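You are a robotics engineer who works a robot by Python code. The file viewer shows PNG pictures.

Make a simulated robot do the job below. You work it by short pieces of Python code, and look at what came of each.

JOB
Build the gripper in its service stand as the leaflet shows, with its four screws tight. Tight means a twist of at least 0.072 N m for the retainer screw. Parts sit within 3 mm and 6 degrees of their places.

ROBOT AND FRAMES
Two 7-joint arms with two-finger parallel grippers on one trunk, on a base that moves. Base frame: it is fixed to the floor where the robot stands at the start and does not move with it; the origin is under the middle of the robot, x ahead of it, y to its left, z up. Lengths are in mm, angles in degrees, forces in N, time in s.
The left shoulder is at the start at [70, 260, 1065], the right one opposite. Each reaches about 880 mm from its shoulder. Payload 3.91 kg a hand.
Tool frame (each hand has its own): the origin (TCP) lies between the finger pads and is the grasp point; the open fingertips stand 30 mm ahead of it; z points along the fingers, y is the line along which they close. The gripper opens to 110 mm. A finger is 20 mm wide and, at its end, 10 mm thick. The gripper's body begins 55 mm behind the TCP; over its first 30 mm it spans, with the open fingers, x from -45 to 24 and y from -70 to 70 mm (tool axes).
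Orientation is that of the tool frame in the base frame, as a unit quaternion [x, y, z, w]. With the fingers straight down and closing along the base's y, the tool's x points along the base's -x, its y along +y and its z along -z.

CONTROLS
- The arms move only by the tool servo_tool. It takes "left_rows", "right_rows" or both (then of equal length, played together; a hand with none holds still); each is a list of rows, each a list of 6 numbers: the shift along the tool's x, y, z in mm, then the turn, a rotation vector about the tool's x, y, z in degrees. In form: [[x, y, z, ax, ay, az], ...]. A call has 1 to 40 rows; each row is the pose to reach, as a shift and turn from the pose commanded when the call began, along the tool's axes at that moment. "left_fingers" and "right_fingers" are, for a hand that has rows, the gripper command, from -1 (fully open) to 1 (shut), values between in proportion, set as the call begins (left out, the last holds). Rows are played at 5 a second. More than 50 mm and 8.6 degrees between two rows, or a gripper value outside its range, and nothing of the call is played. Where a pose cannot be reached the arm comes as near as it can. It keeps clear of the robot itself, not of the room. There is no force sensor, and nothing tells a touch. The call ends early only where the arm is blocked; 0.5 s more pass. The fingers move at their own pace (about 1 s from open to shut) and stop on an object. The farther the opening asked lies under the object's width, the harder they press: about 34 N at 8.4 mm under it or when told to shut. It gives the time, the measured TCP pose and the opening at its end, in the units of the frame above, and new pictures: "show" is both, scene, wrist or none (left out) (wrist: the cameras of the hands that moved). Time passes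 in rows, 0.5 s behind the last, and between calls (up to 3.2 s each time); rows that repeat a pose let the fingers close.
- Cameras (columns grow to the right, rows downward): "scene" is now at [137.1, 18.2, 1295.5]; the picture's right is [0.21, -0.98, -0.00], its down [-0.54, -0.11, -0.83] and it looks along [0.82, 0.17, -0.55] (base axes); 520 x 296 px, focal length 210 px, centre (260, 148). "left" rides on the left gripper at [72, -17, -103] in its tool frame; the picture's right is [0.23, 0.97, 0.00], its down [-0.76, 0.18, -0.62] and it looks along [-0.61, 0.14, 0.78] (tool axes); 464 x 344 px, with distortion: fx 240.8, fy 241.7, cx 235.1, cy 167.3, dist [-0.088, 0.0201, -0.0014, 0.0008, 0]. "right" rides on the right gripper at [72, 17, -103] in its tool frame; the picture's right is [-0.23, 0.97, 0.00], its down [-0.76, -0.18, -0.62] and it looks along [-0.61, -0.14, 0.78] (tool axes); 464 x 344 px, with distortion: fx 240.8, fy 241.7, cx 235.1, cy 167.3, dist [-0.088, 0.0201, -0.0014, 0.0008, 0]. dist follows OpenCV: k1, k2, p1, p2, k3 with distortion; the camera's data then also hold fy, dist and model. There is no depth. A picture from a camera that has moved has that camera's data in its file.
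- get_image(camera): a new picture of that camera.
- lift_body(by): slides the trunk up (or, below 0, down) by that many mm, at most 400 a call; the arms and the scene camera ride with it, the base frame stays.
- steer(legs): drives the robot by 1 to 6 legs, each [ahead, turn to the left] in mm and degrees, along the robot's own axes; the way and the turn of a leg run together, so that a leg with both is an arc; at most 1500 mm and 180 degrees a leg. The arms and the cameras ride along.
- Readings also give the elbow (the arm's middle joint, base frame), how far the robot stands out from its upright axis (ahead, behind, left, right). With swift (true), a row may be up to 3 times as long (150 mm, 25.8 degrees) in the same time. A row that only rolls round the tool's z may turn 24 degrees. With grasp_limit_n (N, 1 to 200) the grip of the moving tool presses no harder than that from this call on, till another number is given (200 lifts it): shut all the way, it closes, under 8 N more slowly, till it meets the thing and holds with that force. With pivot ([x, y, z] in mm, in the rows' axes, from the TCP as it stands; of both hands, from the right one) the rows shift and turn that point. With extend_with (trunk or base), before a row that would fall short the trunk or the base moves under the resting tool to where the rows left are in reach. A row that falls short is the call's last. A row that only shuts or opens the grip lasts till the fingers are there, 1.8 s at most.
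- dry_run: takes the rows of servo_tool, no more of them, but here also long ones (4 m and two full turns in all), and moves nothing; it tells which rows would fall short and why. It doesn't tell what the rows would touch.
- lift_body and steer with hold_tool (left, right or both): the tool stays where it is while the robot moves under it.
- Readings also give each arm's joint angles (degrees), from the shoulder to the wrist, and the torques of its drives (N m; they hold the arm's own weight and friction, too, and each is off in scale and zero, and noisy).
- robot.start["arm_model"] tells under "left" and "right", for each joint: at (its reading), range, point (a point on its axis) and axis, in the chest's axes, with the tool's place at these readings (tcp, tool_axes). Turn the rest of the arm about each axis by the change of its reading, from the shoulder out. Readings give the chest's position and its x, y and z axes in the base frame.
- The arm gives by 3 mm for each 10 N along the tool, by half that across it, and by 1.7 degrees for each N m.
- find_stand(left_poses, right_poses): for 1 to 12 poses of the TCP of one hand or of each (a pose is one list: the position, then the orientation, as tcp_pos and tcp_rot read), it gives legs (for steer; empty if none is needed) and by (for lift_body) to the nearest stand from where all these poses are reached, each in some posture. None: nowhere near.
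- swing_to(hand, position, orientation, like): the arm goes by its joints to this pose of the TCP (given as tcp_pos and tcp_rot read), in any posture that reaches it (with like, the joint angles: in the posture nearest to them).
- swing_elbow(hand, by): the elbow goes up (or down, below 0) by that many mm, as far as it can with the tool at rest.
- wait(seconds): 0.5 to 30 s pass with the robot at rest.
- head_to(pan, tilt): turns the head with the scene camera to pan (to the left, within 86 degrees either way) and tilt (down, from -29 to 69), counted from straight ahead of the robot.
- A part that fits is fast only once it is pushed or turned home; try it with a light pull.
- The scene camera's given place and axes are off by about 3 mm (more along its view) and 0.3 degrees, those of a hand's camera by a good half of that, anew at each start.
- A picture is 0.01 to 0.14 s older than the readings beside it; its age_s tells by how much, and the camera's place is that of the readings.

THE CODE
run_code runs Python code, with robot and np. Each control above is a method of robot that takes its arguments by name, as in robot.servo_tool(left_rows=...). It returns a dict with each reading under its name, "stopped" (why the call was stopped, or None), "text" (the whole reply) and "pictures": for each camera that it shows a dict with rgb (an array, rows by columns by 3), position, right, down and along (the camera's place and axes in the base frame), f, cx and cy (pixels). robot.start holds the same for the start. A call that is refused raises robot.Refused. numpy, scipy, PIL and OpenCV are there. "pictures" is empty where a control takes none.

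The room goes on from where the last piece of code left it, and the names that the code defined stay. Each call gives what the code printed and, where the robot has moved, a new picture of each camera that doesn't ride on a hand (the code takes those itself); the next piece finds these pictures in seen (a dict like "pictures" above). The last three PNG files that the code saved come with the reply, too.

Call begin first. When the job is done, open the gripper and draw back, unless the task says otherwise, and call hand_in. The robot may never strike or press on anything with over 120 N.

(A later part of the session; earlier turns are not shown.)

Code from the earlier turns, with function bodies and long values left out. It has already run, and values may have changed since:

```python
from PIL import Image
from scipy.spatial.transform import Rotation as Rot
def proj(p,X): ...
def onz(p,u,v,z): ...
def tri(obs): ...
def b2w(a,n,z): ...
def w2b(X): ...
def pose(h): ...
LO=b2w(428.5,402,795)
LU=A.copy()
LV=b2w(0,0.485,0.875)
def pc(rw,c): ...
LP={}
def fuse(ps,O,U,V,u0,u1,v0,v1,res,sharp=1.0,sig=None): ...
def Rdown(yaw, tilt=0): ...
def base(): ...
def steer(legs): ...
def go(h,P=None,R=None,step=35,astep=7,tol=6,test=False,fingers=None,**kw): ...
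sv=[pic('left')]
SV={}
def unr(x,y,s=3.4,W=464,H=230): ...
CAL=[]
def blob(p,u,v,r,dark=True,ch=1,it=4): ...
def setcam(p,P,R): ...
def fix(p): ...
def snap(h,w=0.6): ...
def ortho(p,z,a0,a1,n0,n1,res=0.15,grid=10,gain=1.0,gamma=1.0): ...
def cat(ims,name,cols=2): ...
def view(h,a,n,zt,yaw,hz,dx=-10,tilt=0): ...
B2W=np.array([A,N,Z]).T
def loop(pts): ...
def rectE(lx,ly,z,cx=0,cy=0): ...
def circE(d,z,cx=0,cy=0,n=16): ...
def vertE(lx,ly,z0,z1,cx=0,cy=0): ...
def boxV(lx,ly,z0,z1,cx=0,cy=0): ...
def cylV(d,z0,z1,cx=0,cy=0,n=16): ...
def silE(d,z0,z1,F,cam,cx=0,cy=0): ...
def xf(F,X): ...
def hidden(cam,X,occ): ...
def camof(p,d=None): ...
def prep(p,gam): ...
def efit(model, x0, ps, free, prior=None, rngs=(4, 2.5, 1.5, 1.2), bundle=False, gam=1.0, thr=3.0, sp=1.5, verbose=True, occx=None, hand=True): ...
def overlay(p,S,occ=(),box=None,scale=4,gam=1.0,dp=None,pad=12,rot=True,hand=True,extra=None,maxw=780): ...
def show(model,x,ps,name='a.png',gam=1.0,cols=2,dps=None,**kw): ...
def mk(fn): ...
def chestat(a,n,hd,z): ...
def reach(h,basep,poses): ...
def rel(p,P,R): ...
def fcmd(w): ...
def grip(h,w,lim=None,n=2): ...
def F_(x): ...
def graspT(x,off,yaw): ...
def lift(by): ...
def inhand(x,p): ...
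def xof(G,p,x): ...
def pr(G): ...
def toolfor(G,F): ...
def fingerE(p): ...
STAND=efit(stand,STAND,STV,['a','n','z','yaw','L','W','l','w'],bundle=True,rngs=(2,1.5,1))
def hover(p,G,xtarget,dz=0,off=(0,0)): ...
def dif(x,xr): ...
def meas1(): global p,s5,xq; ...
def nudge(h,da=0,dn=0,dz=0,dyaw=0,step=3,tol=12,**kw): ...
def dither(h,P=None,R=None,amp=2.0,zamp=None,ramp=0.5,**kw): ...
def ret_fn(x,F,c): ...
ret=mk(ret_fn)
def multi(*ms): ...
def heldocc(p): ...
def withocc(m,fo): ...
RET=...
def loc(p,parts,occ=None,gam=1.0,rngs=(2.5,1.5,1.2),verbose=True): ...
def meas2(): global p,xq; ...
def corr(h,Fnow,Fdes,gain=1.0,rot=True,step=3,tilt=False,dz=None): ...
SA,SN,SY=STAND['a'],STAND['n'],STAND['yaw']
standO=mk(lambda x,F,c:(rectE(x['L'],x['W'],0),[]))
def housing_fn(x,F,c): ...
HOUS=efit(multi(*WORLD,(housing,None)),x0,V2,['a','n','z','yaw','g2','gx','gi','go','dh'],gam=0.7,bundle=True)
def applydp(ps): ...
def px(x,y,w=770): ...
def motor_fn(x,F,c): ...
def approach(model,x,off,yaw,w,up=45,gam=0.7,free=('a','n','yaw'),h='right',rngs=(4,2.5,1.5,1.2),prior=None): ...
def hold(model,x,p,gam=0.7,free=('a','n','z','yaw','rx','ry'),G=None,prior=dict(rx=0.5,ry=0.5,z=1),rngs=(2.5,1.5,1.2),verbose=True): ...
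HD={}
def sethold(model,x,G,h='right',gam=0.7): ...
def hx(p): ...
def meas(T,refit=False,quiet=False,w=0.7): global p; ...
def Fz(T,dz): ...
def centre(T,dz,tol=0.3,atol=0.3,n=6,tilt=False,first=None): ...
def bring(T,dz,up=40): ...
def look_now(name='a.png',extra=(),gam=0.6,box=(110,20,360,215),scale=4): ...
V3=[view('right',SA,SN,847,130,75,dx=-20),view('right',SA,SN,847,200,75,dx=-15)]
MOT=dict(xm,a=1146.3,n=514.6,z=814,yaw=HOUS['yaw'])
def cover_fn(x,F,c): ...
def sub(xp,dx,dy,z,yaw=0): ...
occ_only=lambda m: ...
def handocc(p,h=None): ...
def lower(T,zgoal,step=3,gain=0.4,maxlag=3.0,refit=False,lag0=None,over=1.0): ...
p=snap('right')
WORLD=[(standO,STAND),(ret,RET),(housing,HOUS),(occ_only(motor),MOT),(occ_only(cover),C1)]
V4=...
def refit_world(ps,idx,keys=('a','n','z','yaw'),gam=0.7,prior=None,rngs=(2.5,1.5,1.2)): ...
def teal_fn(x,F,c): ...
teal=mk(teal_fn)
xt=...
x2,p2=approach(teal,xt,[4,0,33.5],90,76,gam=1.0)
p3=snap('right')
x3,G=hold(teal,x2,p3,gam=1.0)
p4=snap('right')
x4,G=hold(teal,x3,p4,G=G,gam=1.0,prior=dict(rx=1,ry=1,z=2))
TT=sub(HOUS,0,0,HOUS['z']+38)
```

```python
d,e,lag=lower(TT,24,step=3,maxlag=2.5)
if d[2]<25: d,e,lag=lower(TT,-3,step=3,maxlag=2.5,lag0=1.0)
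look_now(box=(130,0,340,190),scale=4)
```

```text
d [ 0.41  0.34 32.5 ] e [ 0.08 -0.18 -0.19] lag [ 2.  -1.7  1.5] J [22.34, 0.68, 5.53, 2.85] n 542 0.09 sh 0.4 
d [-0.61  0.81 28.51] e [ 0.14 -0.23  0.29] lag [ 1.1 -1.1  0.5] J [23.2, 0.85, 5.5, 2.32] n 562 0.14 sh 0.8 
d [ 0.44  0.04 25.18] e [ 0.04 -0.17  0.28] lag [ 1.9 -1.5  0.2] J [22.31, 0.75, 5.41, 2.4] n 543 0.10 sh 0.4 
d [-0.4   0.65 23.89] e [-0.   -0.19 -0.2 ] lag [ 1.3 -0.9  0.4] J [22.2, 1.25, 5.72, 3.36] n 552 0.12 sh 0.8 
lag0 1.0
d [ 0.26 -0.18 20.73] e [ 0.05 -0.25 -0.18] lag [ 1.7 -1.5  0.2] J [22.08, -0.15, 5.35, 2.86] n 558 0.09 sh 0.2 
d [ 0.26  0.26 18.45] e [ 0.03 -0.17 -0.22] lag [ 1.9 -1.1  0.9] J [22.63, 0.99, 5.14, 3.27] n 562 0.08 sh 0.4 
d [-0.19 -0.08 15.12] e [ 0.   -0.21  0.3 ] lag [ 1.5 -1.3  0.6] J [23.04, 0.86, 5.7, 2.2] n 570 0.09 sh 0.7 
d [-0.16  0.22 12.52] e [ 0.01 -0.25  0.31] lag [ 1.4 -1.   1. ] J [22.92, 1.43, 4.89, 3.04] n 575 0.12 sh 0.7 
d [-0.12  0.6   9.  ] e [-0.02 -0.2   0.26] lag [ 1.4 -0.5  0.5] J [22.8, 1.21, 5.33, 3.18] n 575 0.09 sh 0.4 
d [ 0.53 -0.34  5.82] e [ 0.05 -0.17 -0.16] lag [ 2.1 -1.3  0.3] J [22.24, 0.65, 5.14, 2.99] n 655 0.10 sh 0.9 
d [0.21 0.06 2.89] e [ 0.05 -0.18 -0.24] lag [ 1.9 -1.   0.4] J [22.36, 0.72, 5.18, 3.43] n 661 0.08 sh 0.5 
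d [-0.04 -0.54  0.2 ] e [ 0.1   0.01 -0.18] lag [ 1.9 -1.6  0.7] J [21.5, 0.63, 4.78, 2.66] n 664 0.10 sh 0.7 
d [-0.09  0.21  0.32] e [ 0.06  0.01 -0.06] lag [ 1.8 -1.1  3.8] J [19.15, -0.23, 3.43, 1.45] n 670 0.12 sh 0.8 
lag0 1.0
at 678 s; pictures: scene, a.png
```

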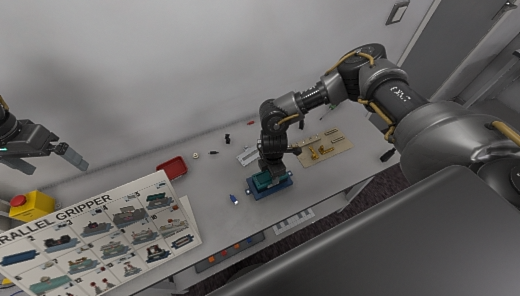

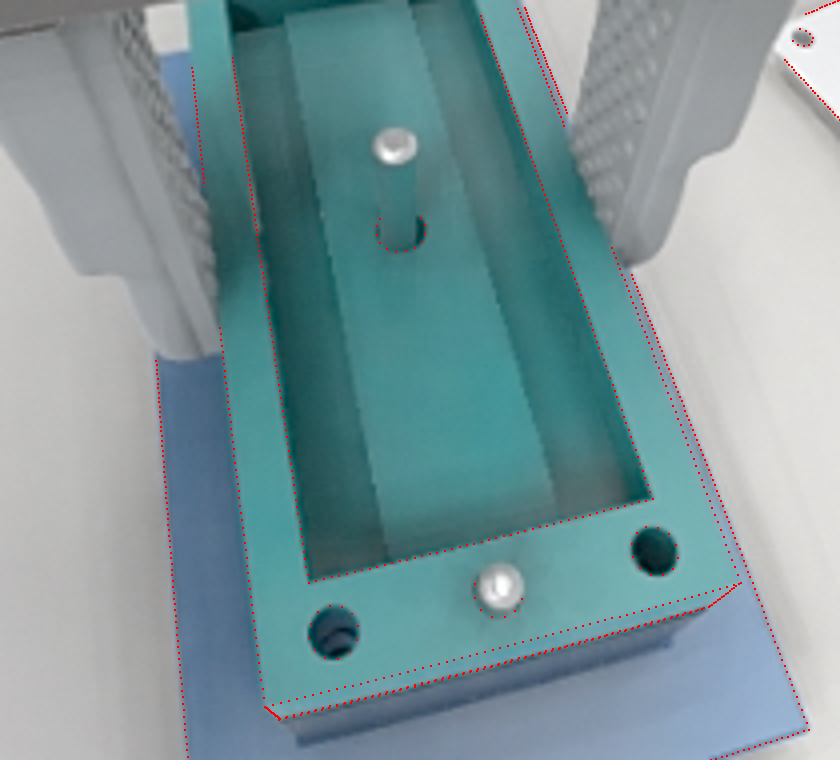

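```python
nudge('right',dz=-2.5); meas(TT); nudge('right',dz=4); grip('right',76); nudge('right',dz=60,step=15); grip('right',100)
TEAL=dict(hx(p),rx=0,ry=0)
shaft=mk(lambda x,F,c:(np.zeros((0,2,3)),[cylV(7,0,32.5),cylV(6,0,22.5,56,0,8),cylV(6,0,22.5,-56,0,8),boxV(124,58,-38,0)]))
SH=dict(TT)
WORLD=[(standO,STAND),(ret,RET),(teal,TEAL),(shaft,SH)]
V5=[view('right',SA,SN,862,90,65,dx=-30),view('right',SA,SN,862,180,60,dx=-15),view('right',SA,SN,862,20,60,dx=-15)]
refit_world(V5,2,gam=1.0); print(dif(TEAL,STAND))
def shaftpos(ps,ztop=879.7,r=4.5):
    ob=[]
    for q in ps:
        b=blob(q,*proj(q,b2w(TEAL['a'],TEAL['n'],ztop))[0],r,dark=False,ch=0)
        if b is not None: ob.append((q,*b))
    X,e=tri(ob); print('shaft',F_(TEAL)[1].T@(X-F_(TEAL)[0]),e); return X
XS=shaftpos(V5)
show(teal,TEAL,V5[1:],gam=0.8)
print(w2b(pose('left')[0]))
```

```text
d [-0.09  0.32  0.28] e [ 0.06 -0.   -0.03] lag [ 1.8 -1.   6.3] J [17.34, -0.58, 2.98, 1.07] n 670 0.12 sh 0.8 
n 3078 med px 0.09 a=1145.23±0.08 n=515.26±0.06 z=847.82±0.13 yaw=0.30±0.05
moved (array([-0.36,  0.25,  0.  ]), array([ 0.  ,  0.  , -0.12]))
(array([-0.03,  0.33, 29.88]), array([ 0.  ,  0.  , -0.18]))
shaft [ 0.91 -0.78 31.58] [0.08, 0.11, 0.16]
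[ 630.5  616.6 1155.3]
at 695 s; pictures: scene, a.png
```

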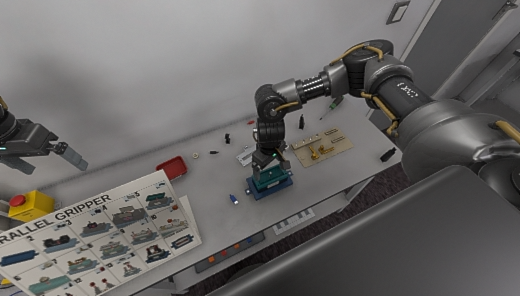

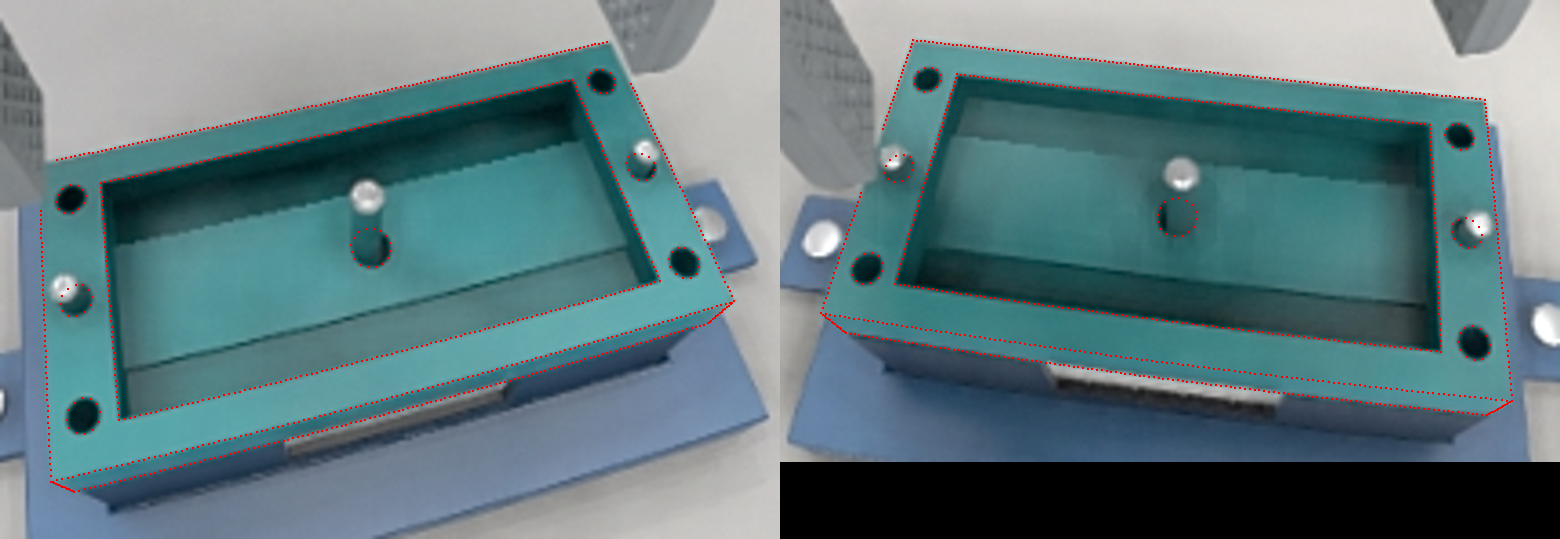

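```python
go('right',b2w(1150,560,1000),Rdown(90))
r=steer([[0,22]])
r=robot.head_to(pan=-35,tilt=55)
c=w2b(onz(sv[0],592/3,44/3,812)); print(c)
go('right',b2w(c[0]+20,c[1]-10,960),Rdown(90))
PV=[view('right',c[0],c[1],812,90,80,dx=-10)]
cat([ortho(PV[0],812,c[0]-60,c[0]+60,c[1]-40,c[1]+40,0.15),Image.fromarray(PV[0]['rgb'][:230][::-1,::-1].copy()).resize((770,382))],'a.png')
```

```text
base a,n,heading(from +a toward bench) [928.2  76.5 112.3] [611.9, -703.2, 58.6]
[914.63 758.54 812.  ]
at 704 s; pictures: scene, a.png
```

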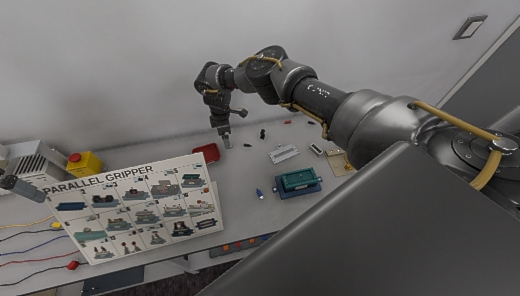

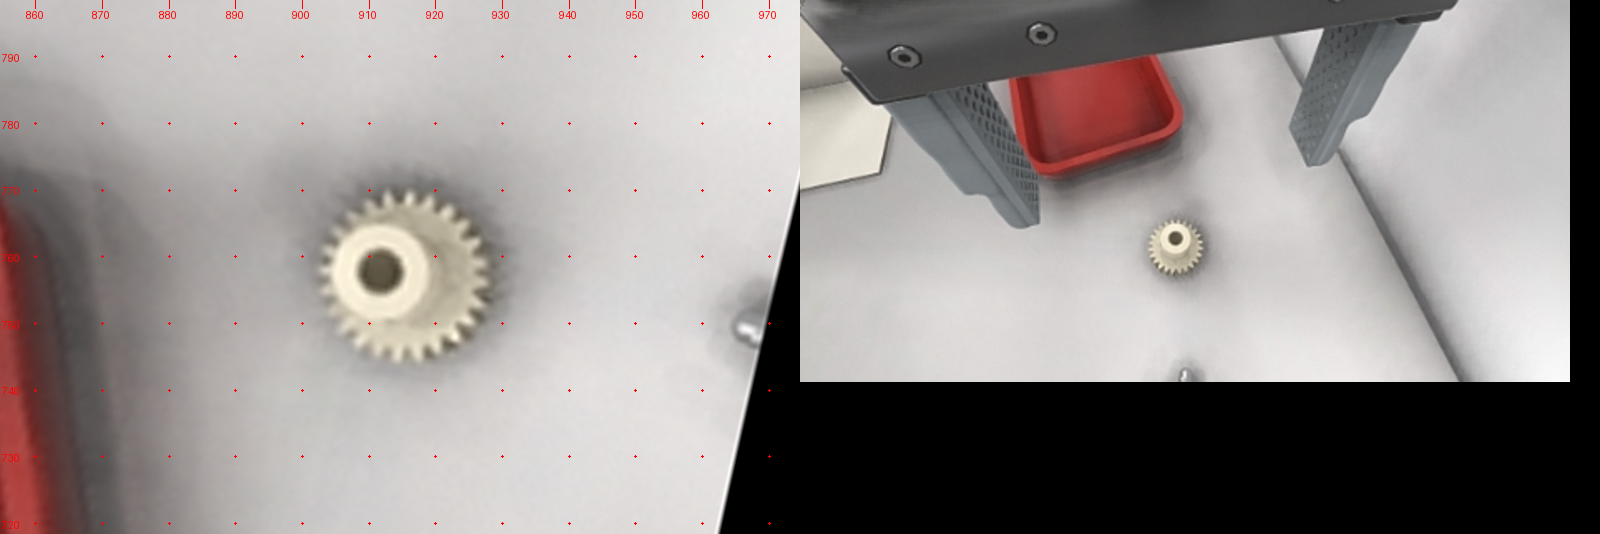

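```python
PV+=[view('right',914,757,812,45,55,dx=5),view('right',914,757,812,10,55,dx=5)]
def pinion_fn(x,F,c):
    H=x['H']; E=circE(x['db'],H,n=16)+circE(x['dh'],H,n=24)
    if x.get('teeth'):
        pts=[]
        for k in range(24):
            t=np.radians(x['ph']+15*k)
            for r,w in[(10.75,-0.95),(13,-0.35),(13,0.35),(10.75,0.95)]:
                pts.append((r*np.cos(t)-w*np.sin(t),r*np.sin(t)+w*np.cos(t),x['hg']))
        E+=loop(pts)
    return E,[cylV(x['dh']-0.3,0,H-0.05),cylV(24,0,x['hg']-0.05)]
pinion=mk(pinion_fn)
X,e=tri([(q,*blob(q,*proj(q,b2w(915.5,757,818))[0],4.2,ch=0)) for q in PV]); print(w2b(X),e); c=w2b(X)
xp=efit(pinion,dict(a=c[0],n=c[1],z=799.5,yaw=0,rx=0,ry=0,H=c[2]-799.5,db=6.6,dh=14,hg=8,ph=0),PV,['a','n','H','db','dh'],bundle=True,rngs=(2,1.5,1.2)); applydp(PV)
cat([ortho(q,807.5,c[0]-20,c[0]+20,c[1]-20,c[1]+20,0.08,grid=5) for q in PV],'a.png',3)
```

```text
[913.65 757.15 816.28] [0.54, 0.31, 0.36]
n 120 med px 0.08 a=913.65±0.37 n=757.13±0.48 H=17.01±1.18 db=6.50±0.21 dh=14.26±0.20
at 708 s; pictures: scene, a.png
```

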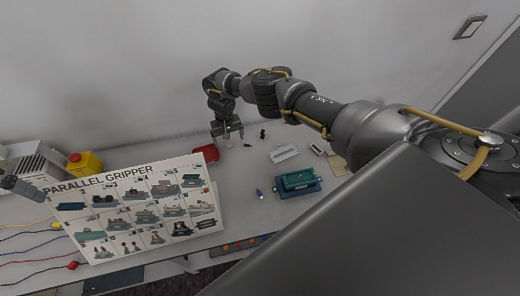

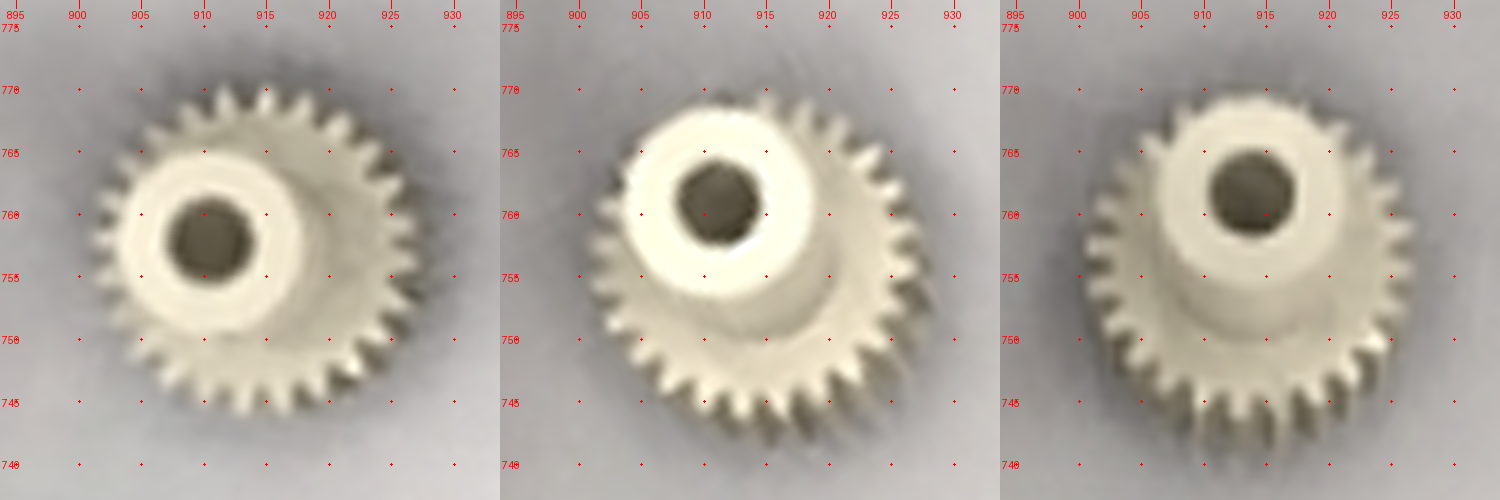

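```python
xp.update(H=17,db=6.5,dh=14.1)
x2,p2=approach(pinion,xp,[0,0,17+23],90,30,gam=1.0,free=('a','n'),up=30,rngs=(3,2,1.2))
print(grip('right',0)); p3=snap('right'); x3,G=hold(pinion,x2,p3,gam=1.0,free=('a','n','z'),prior=dict(z=0.4),rngs=(2,1.5,1.2))
nudge('right',dz=60,step=15); p4=snap('right'); x4,G=hold(pinion,x3,p4,G=G,gam=1.0,free=('a','n','z'),prior=dict(z=0.3),rngs=(2,1.5,1.2))
print(w2b(p3['T'][0]),w2b(p2['T'][0]))
cat([overlay(p3,*pinion(x3,p3),scale=9,pad=25),overlay(p4,*pinion(x4,p4),scale=9,pad=25)],'a.png')
```

```text
n 36 med px 0.08 a=913.19±0.18 n=756.50±0.19
n 40 med px 0.07 a=912.87±0.54 n=756.93±0.18 z=799.67±0.92
tool in part [-0.79 -0.24 40.09] want [0, 0, 40]
12.1
n 29 med px 0.13 a=911.67±0.28 n=757.00±0.26 z=799.68±0.40
in hand (array([-0.22, -0.32, 40.69]), array([ 0.03,  0.37, -0.01])) 12.1
n 25 med px 0.09 a=911.65±0.24 n=756.94±0.21 z=857.83±0.30
in hand (array([-0.21, -0.32, 40.69]), array([ 0.03,  0.37, -0.01])) 12.1
[912.15 756.7  840.37] [912.09 756.68 839.76]
at 718 s; pictures: scene, a.png
```

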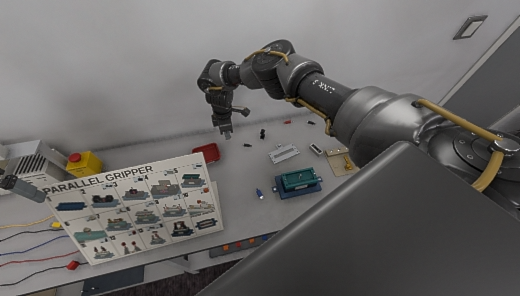

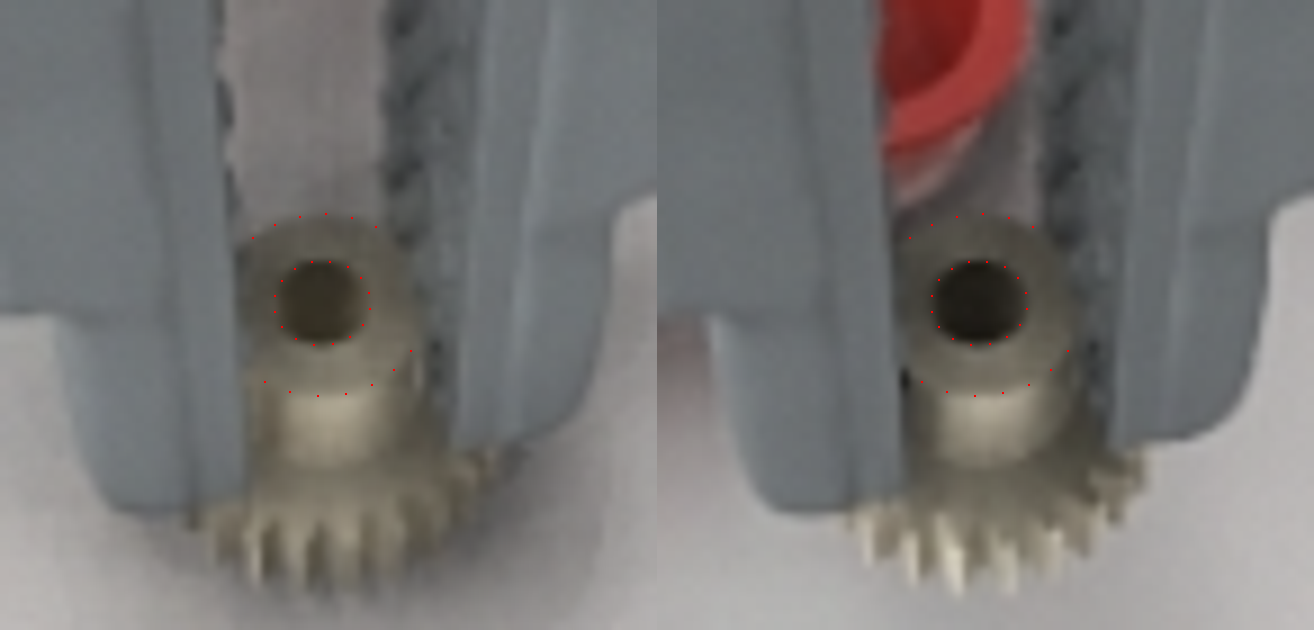

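```python
sethold(pinion,x4,G,gam=1.0)
go('right',b2w(960,700,980))
r=steer([[0,90-base()[2]]]); r=robot.head_to(pan=-25,tilt=55)
c=w2b(XS); TP=dict(a=c[0],n=c[1],z=TEAL['z']+6.7,yaw=TEAL['yaw'],rx=0,ry=0)
go('right',b2w(1120,560,990),Rdown(90))
bring(TP,28,up=30); centre(TP,28,atol=2)
look_now(box=(160,50,320,180),scale=6,gam=0.8)
```

```text
base a,n,heading(from +a toward bench) [927.3  75.9  90.2] [610.6, -704.6, 36.4]
d [ 1.35  1.7  57.04] e [ 0.01  0.01 -0.12] lag [ 1.4  1.7 -1. ] J [22.69, 0.19, 5.77, 1.82] n 993 0.11 sh 0.3 
d [-0.79 -0.8  32.46] e [0.08 0.07 0.2 ] lag [ 0.6  0.8 -0.5] J [22.29, 0.6, 5.79, 2.41] n 1033 0.11 sh 0.7 
d [-0.3  -0.49 28.06] e [0.06 0.09 0.15] lag [ 0.3  0.4 -0.4] J [21.67, 0.11, 4.91, 2.28] n 1057 0.11 sh 0.8 
d [-0.28 -0.5  28.11] e [0.06 0.13 0.18] lag [ 0.2  0.  -0.4] J [21.75, 0.91, 5.56, 2.5] n 1058 0.10 sh 0.8 
d [-0.3  -0.35 27.95] e [ 0.04  0.11 -0.32] lag [-0.  -0.2 -0.4] J [21.84, 0.73, 5.09, 2.16] n 1055 0.11 sh 0.6 
d [ 0.13  0.7  27.85] e [0.04 0.1  0.2 ] lag [ 0.2  0.6 -0.6] J [21.5, 1.22, 5.31, 2.0] n 1062 0.11 sh 0.7 
d [ 0.55 -0.39 28.78] e [0.01 0.07 0.16] lag [0.7 0.1 0.3] J [21.54, 0.51, 5.44, 2.74] n 1066 0.11 sh 0.8 
d [ 0.48 -0.02 28.42] e [-0.02  0.11 -0.34] lag [1.  0.2 0.4] J [22.36, 0.31, 5.02, 2.58] n 1073 0.10 sh 0.8
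at 735 s; pictures: scene, a.png
```

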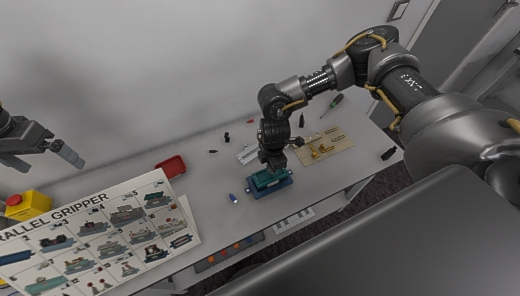

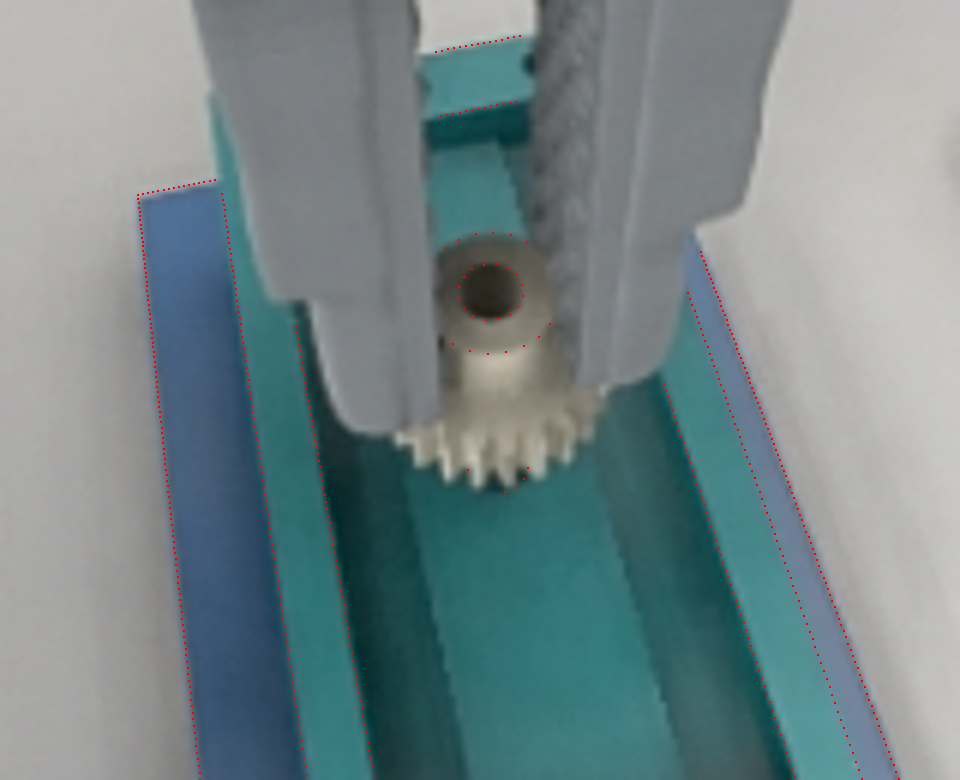

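```python
d,e,lag=lower(TP,19,step=2,maxlag=2.0,lag0=0)
look_now(box=(160,50,320,180),scale=5,gam=0.8)
```

```text
d [ 0.01 -0.58 25.99] e [ 0.    0.17 -0.35] lag [ 0.8 -0.4  0. ] J [22.38, 0.26, 6.0, 2.63] n 1062 0.10 sh 0.7 
d [-0.5  -0.12 24.16] e [0.05 0.16 0.2 ] lag [ 0.3 -0.2  0.2] J [21.31, 1.18, 4.97, 2.44] n 1061 0.11 sh 0.7 
d [-0.37  0.5  21.9 ] e [-0.1   0.16  0.11] lag [ 0.2  0.5 -0.1] J [22.84, 0.89, 4.66, 1.96] n 1071 0.10 sh 0.4 
d [-0.24  0.19 20.18] e [-0.07  0.32  0.1 ] lag [0.3 0.3 0.2] J [21.47, 1.41, 4.47, 2.41] n 1080 0.12 sh 0.8 
d [-0.33  0.22 18.29] e [-0.12  0.1   0.11] lag [-0.1  0.5 -0.2] J [22.18, 0.75, 5.08, 2.26] n 1090 0.11 sh 0.8 
lag0 0
at 742 s; pictures: scene, a.png
```

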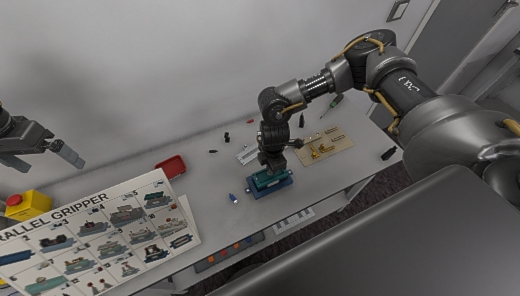

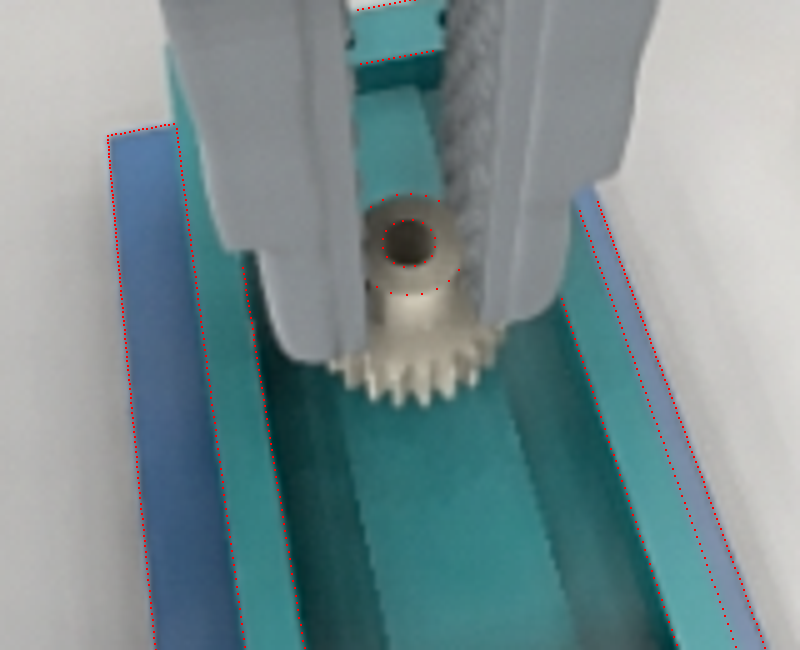

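```python
TP=sub(TEAL,0.2,0,TEAL['z']+6.7)
d,e,lag=lower(TP,-2,step=3,maxlag=2.5,lag0=0)
print(hold(pinion,HD['x'],p,1.0,free=('a','n'),G=HD['G'],rngs=(2,1.2))[1][0])
look_now(box=(160,50,320,180),scale=5,gam=0.8)
```

```text
d [ 0.37 -0.51 15.44] e [-0.01  0.23  0.1 ] lag [ 0.2  0.2 -0.1] J [21.56, 1.95, 4.47, 2.35] n 1103 0.13 sh 0.5 
d [ 0.2  -0.45 11.6 ] e [-0.1   0.26 -0.43] lag [ 0.2  0.1 -0.9] J [22.22, 0.56, 5.52, 2.21] n 1099 0.11 sh 0.5 
d [ 0.06 -0.2   9.03] e [-0.1   0.21  0.07] lag [ 0.1  0.2 -0.5] J [21.91, 0.24, 4.64, 2.64] n 1110 0.12 sh 0.7 
d [ 0.14 -0.19  7.02] e [-0.1   0.28  0.07] lag [0.2 0.1 0.5] J [21.94, 1.0, 5.5, 2.49] n 1105 0.12 sh 1.0 
d [ 0.06 -0.21  3.34] e [-0.07  0.28  0.07] lag [ 0.2  0.  -0.2] J [22.18, 0.75, 5.04, 2.29] n 1116 0.12 sh 1.0 
d [-0.06  0.05  0.88] e [-0.09  0.22  0.08] lag [0.1 0.2 0.4] J [22.89, 1.39, 5.59, 2.67] n 1128 0.11 sh 0.2 
d [-0.11  0.22 -0.83] e [-0.02  0.23  0.06] lag [0.  0.3 1.7] J [19.96, 1.16, 4.59, 2.22] n 1132 0.10 sh 0.6 
d [-0.1   0.22 -0.85] e [-0.    0.21  0.05] lag [-0.   0.4  3.1] J [19.0, 1.21, 3.8, 1.52] n 1137 0.10 sh 0.5 
lag0 0
n 26 med px 0.21 a=1145.32±0.25 n=515.08±0.27
in hand (array([-0.23,  0.08, 40.69]), array([ 0.03,  0.37, -0.01])) 12.1
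[-0.23  0.08 40.69]
at 752 s; pictures: scene, a.png
```

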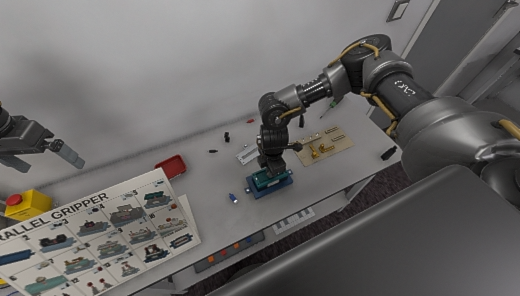

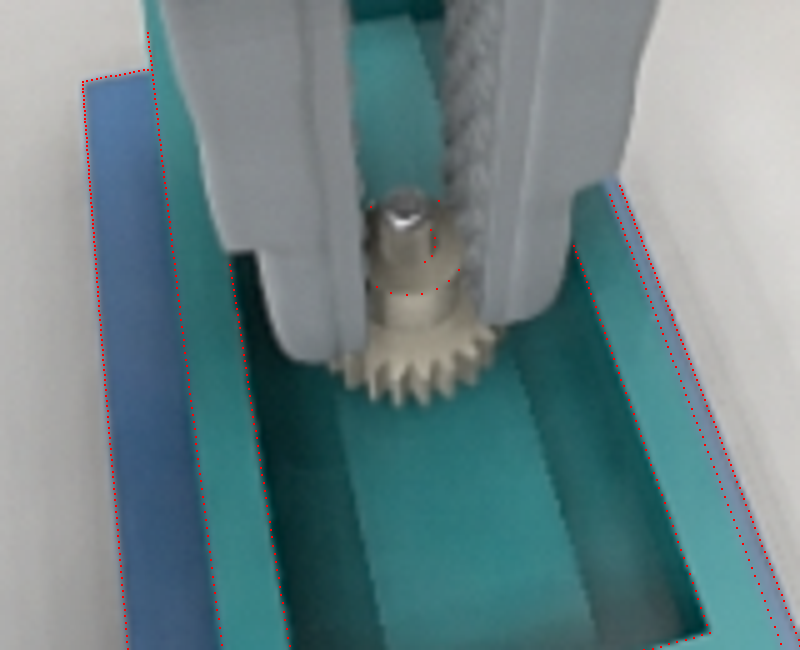

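```python
nudge('right',dz=-3); meas(TP); nudge('right',dz=6.3); meas(TP); nudge('right',dz=2); meas(TP); nudge('right',dz=-3); meas(TP)
grip('right',28); nudge('right',dz=50,step=12); grip('right',100)
PIN=dict(HD['x'],**sub(TEAL,0,0,853.8)); WORLD.append((occ_only(pinion),PIN))
V6=[view('right',SA,SN,862,90,52,dx=-30),view('right',SA,SN,862,180,52,dx=-25)]
refit_world(V6,2,gam=1.0); XS=shaftpos(V6)
for q,z in(((465,345),806),((610,300),806)): print(w2b(onz(SV['teal'],*unr(*q),z)))
go('right',b2w(1300,540,950),Rdown(135))
KV=[view('right',1405,550,810,180,62,dx=-15),view('right',1405,550,810,90,68,dx=-25),view('right',1405,550,810,20,62,dx=-15)]
cat([ortho(q,811,1350,1470,510,600,0.155) for q in KV],'a.png',2)
```

```text
d [-0.1   0.23 -0.89] e [0.04 0.08 0.06] lag [-0.1  0.4  6.1] J [16.66, 0.82, 2.27, 0.77] n 1123 0.11 sh 0.5 
d [ 0.18  0.1  -0.81] e [-0.08  0.32  0.09] lag [ 0.3  0.4 -0.1] J [21.38, 2.13, 4.54, 1.73] n 1124 0.10 sh 0.7 
d [ 0.22 -0.05  1.05] e [-0.06  0.41  0.07] lag [ 0.4  0.2 -0.3] J [21.77, 1.93, 4.44, 2.22] n 1135 0.13 sh 0.6 
d [ 0.2  -0.1  -0.67] e [-0.05  0.42  0.05] lag [0.4 0.1 1. ] J [21.37, 1.4, 3.88, 1.6] n 1126 0.10 sh 0.4 
n 2128 med px 0.09 a=1145.53±0.10 n=514.63±0.08 z=847.81±0.17 yaw=0.48±0.06
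moved (array([ 0.3 , -0.63, -0.01]), array([0.  , 0.  , 0.19]))
shaft [-8.34 -9.02  2.04] [0.0]
[1363.84  538.16  806.  ]
[1415.26  545.35  806.  ]
at 779 s; pictures: scene, a.png
```

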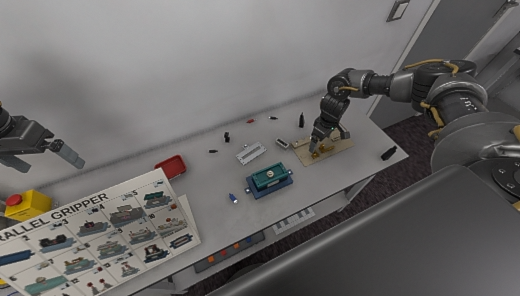

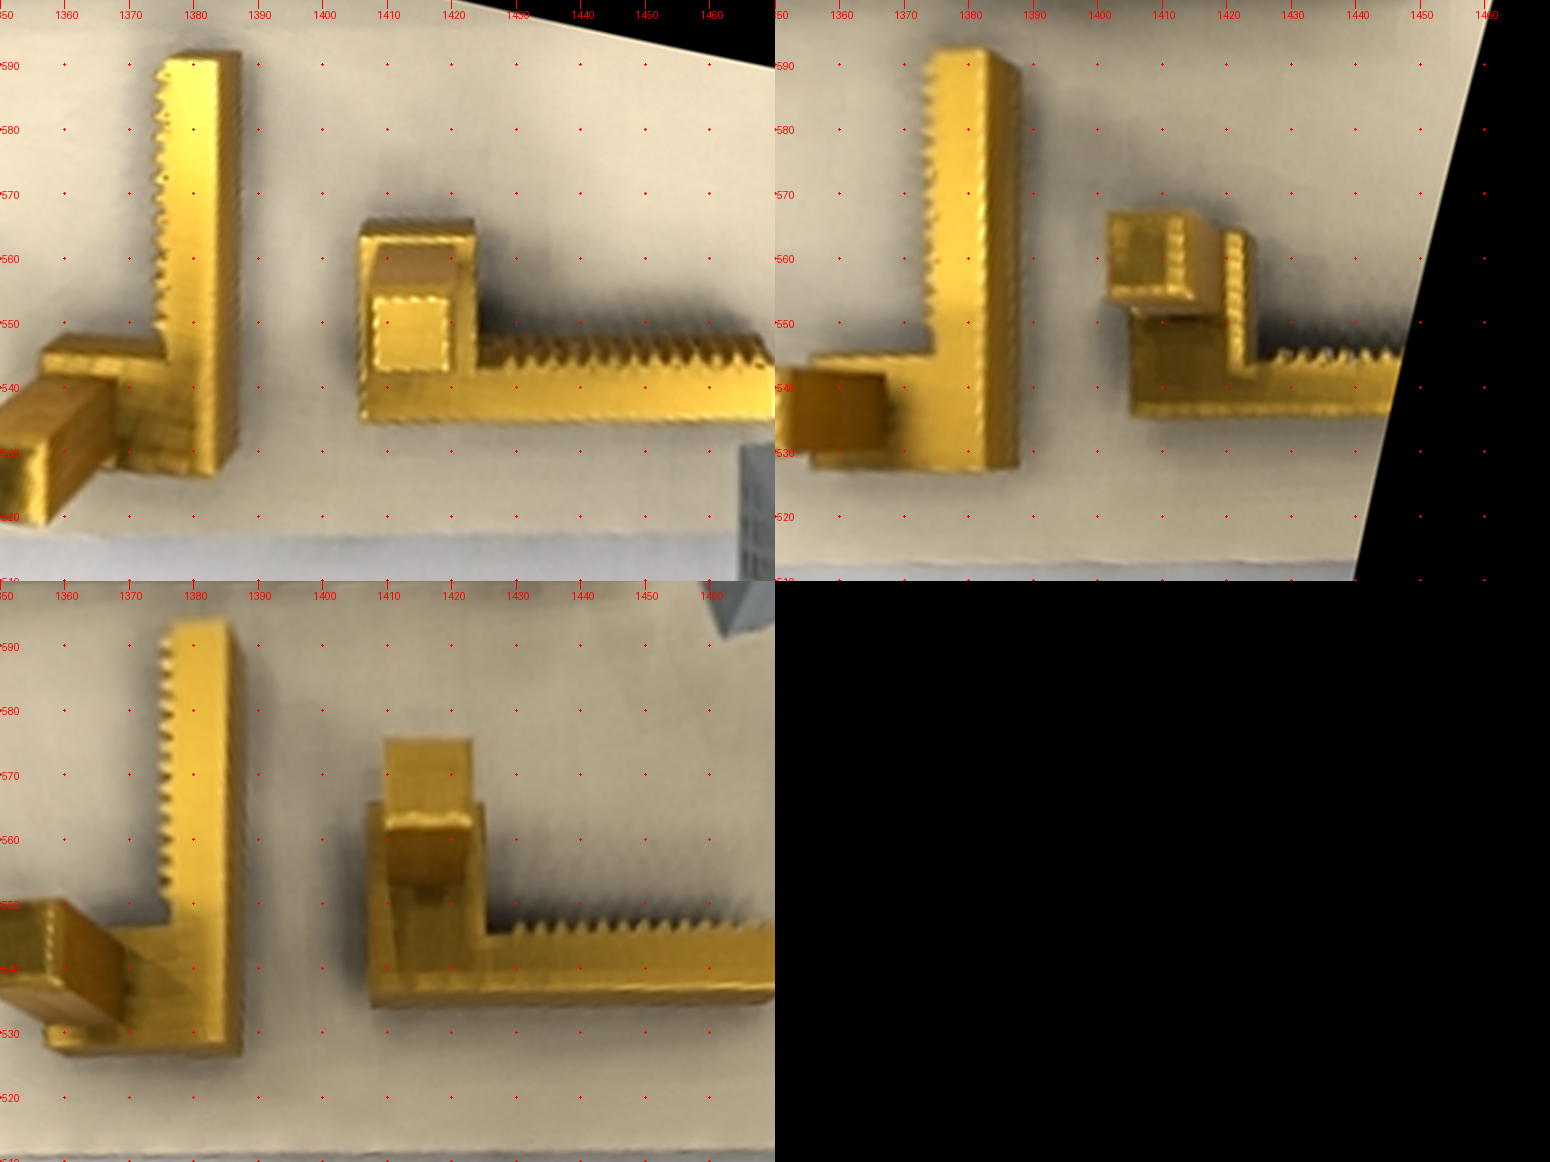

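```python
def rack_fn(x,F,c):
    x0,x1,x2,y0,y1,y2,H,Hp,pw=[x[k] for k in('x0','x1','x2','y0','y1','y2','H','Hp','pw')]
    out=[(x1,y1),(x1,y2),(x0,y2),(x0,y0),(x2,y0),(x2,y1)]
    E=[]
    for z in(H,0): E+=[((*out[i],z),(*out[i+1],z)) for i in range(5)]
    E+=[((*q,0),(*q,H)) for q in out[1:5]]
    E+=vertE(pw,pw,H,Hp-1.5)+rectE(pw-1.5,pw-1.5,Hp)
    if x.get('teeth'):
        for k in range(15):
            t=x['t0']+k*np.pi
            if t<x2-1: E+=[((t-0.95,y1,H),(t-0.3,y1+2.2,H)),((t+0.95,y1,H),(t+0.3,y1+2.2,H))]
    O=[boxV(x1-x0,y2-y0,0,H,(x0+x1)/2,(y0+y2)/2),boxV(x2-x0,y1-y0,0,H,(x0+x2)/2,(y0+y1)/2),np.vstack([boxV(pw,pw,0,Hp-1.5),boxV(pw-1.8,pw-1.8,0,Hp)])]
    return E,O
rack=mk(rack_fn)
rd=dict(x0=-9,x1=9,x2=56,y0=-21,y1=-13.2,y2=7,H=9,Hp=32,pw=12,rx=0,ry=0,z=803.3)
def two(x,p):
    a=rack(x,p); b=rack(dict(x,a=x['a2'],n=x['n2'],yaw=x['yaw2']),p); return np.concatenate([a[0],b[0]]),a[1]+b[1]
xr=efit(two,dict(rd,a=1415.3,n=557,yaw=0.5,a2=1363.5,n2=536.7,yaw2=90.3),KV,['a','n','yaw','a2','n2','yaw2','z','x0','x1','x2','y0','y2','H','Hp','pw'],bundle=True,rngs=(3,2,1.5,1.2)); applydp(KV)
show(two,xr,KV[:2])
u,v=pc(1,4); Image.fromarray(fuse(LP[(1,4)],LO,LU,LV,u-42,u+46,v-45,v+12,0.06,0.8)).save('b.png')
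```

```text
n 1240 med px 0.19 a=1415.01±0.28 n=557.63±0.28 yaw=0.80±0.15 a2=1362.03±0.44 n2=536.54±0.28 yaw2=89.59±0.15 z=803.99±0.96 x0=-8.87±0.10 x1=8.85±0.11 x2=54.87±0.31 y0=-22.26±0.15 y2=6.27±0.16 H=10.13±0.30 Hp=32.61±0.39 pw=11.60±0.11
at 779 s; pictures: a.png, b.png
```

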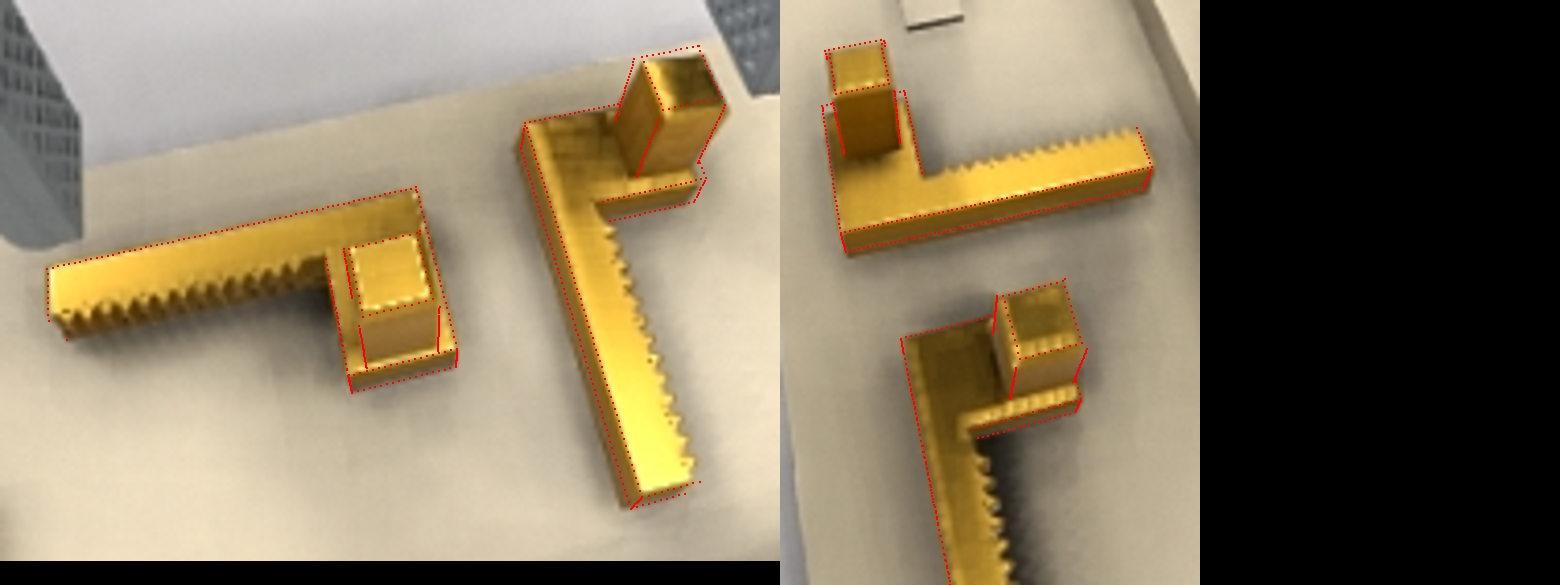

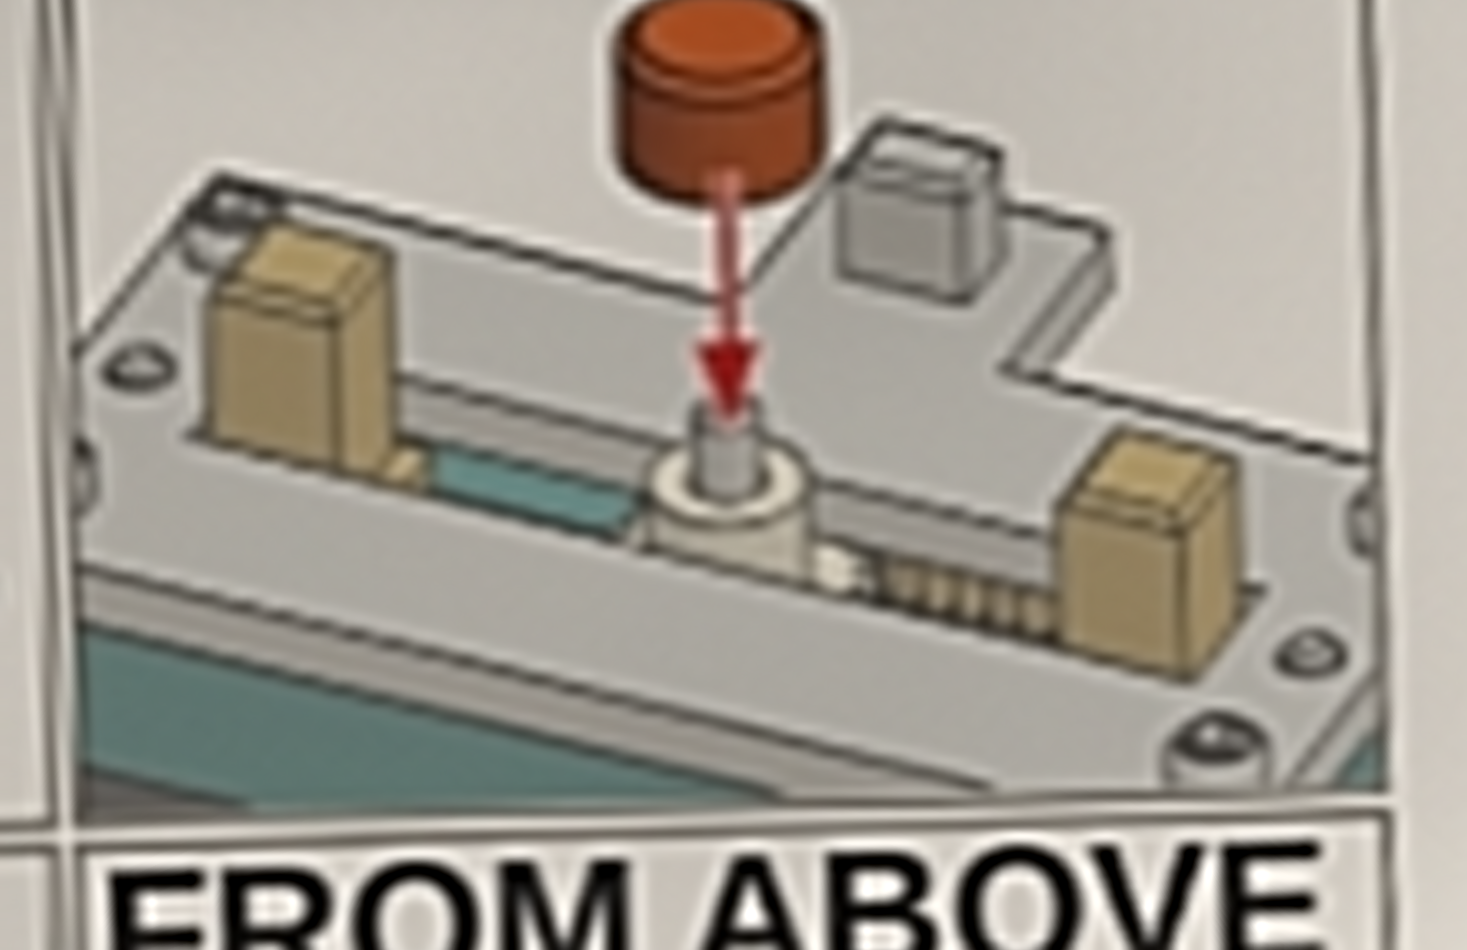

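```python
KV+=[view('right',1420,550,810,135,58,dx=-5),view('right',1400,555,810,250,60,dx=-5)]
def two(x,p):
    a=rack(x,p); b=rack(dict(x,a=x['a2'],n=x['n2'],yaw=x['yaw2'],z=x['z2'],rx=x['rx2'],ry=x['ry2']),p); return np.concatenate([a[0],b[0]]),a[1]+b[1]
def frame(a,n,z,yaw,rx=0,ry=0):
    return b2w(a,n,z), B2W@Rot.from_euler('z',yaw,degrees=True).as_matrix()@Rot.from_euler('xy',[rx,ry],degrees=True).as_matrix()
for q in KV: fix(q)
xr=efit(two,dict(xr,y0=-21.5,y2=7,pw=12,n=557,a2=1362.6,z=804,z2=802.8,rx2=-3.5,ry2=0),KV,['a','n','yaw','z','rx','ry','a2','n2','yaw2','z2','rx2','ry2','x0','x1','x2','y0','y2','H','Hp','pw'],bundle=True,rngs=(3,2,1.5,1.2)); applydp(KV)
show(two,xr,[KV[0],KV[2],KV[3],KV[4]])
```

```text
n 2155 med px 0.19 a=1414.96±0.23 n=557.07±0.26 yaw=0.62±0.13 z=804.18±0.62 rx=0.40±0.31 ry=-0.09±0.24 a2=1364.33±0.33 n2=536.20±0.25 yaw2=89.79±0.12 z2=802.25±0.62 rx2=-7.09±0.38 ry2=0.50±0.26 x0=-8.84±0.10 x1=8.75±0.11 x2=54.55±0.21 y0=-21.74±0.14 y2=6.70±0.14 H=10.68±0.18 Hp=32.90±0.24 pw=11.65±0.08
at 788 s; pictures: scene, a.png
```

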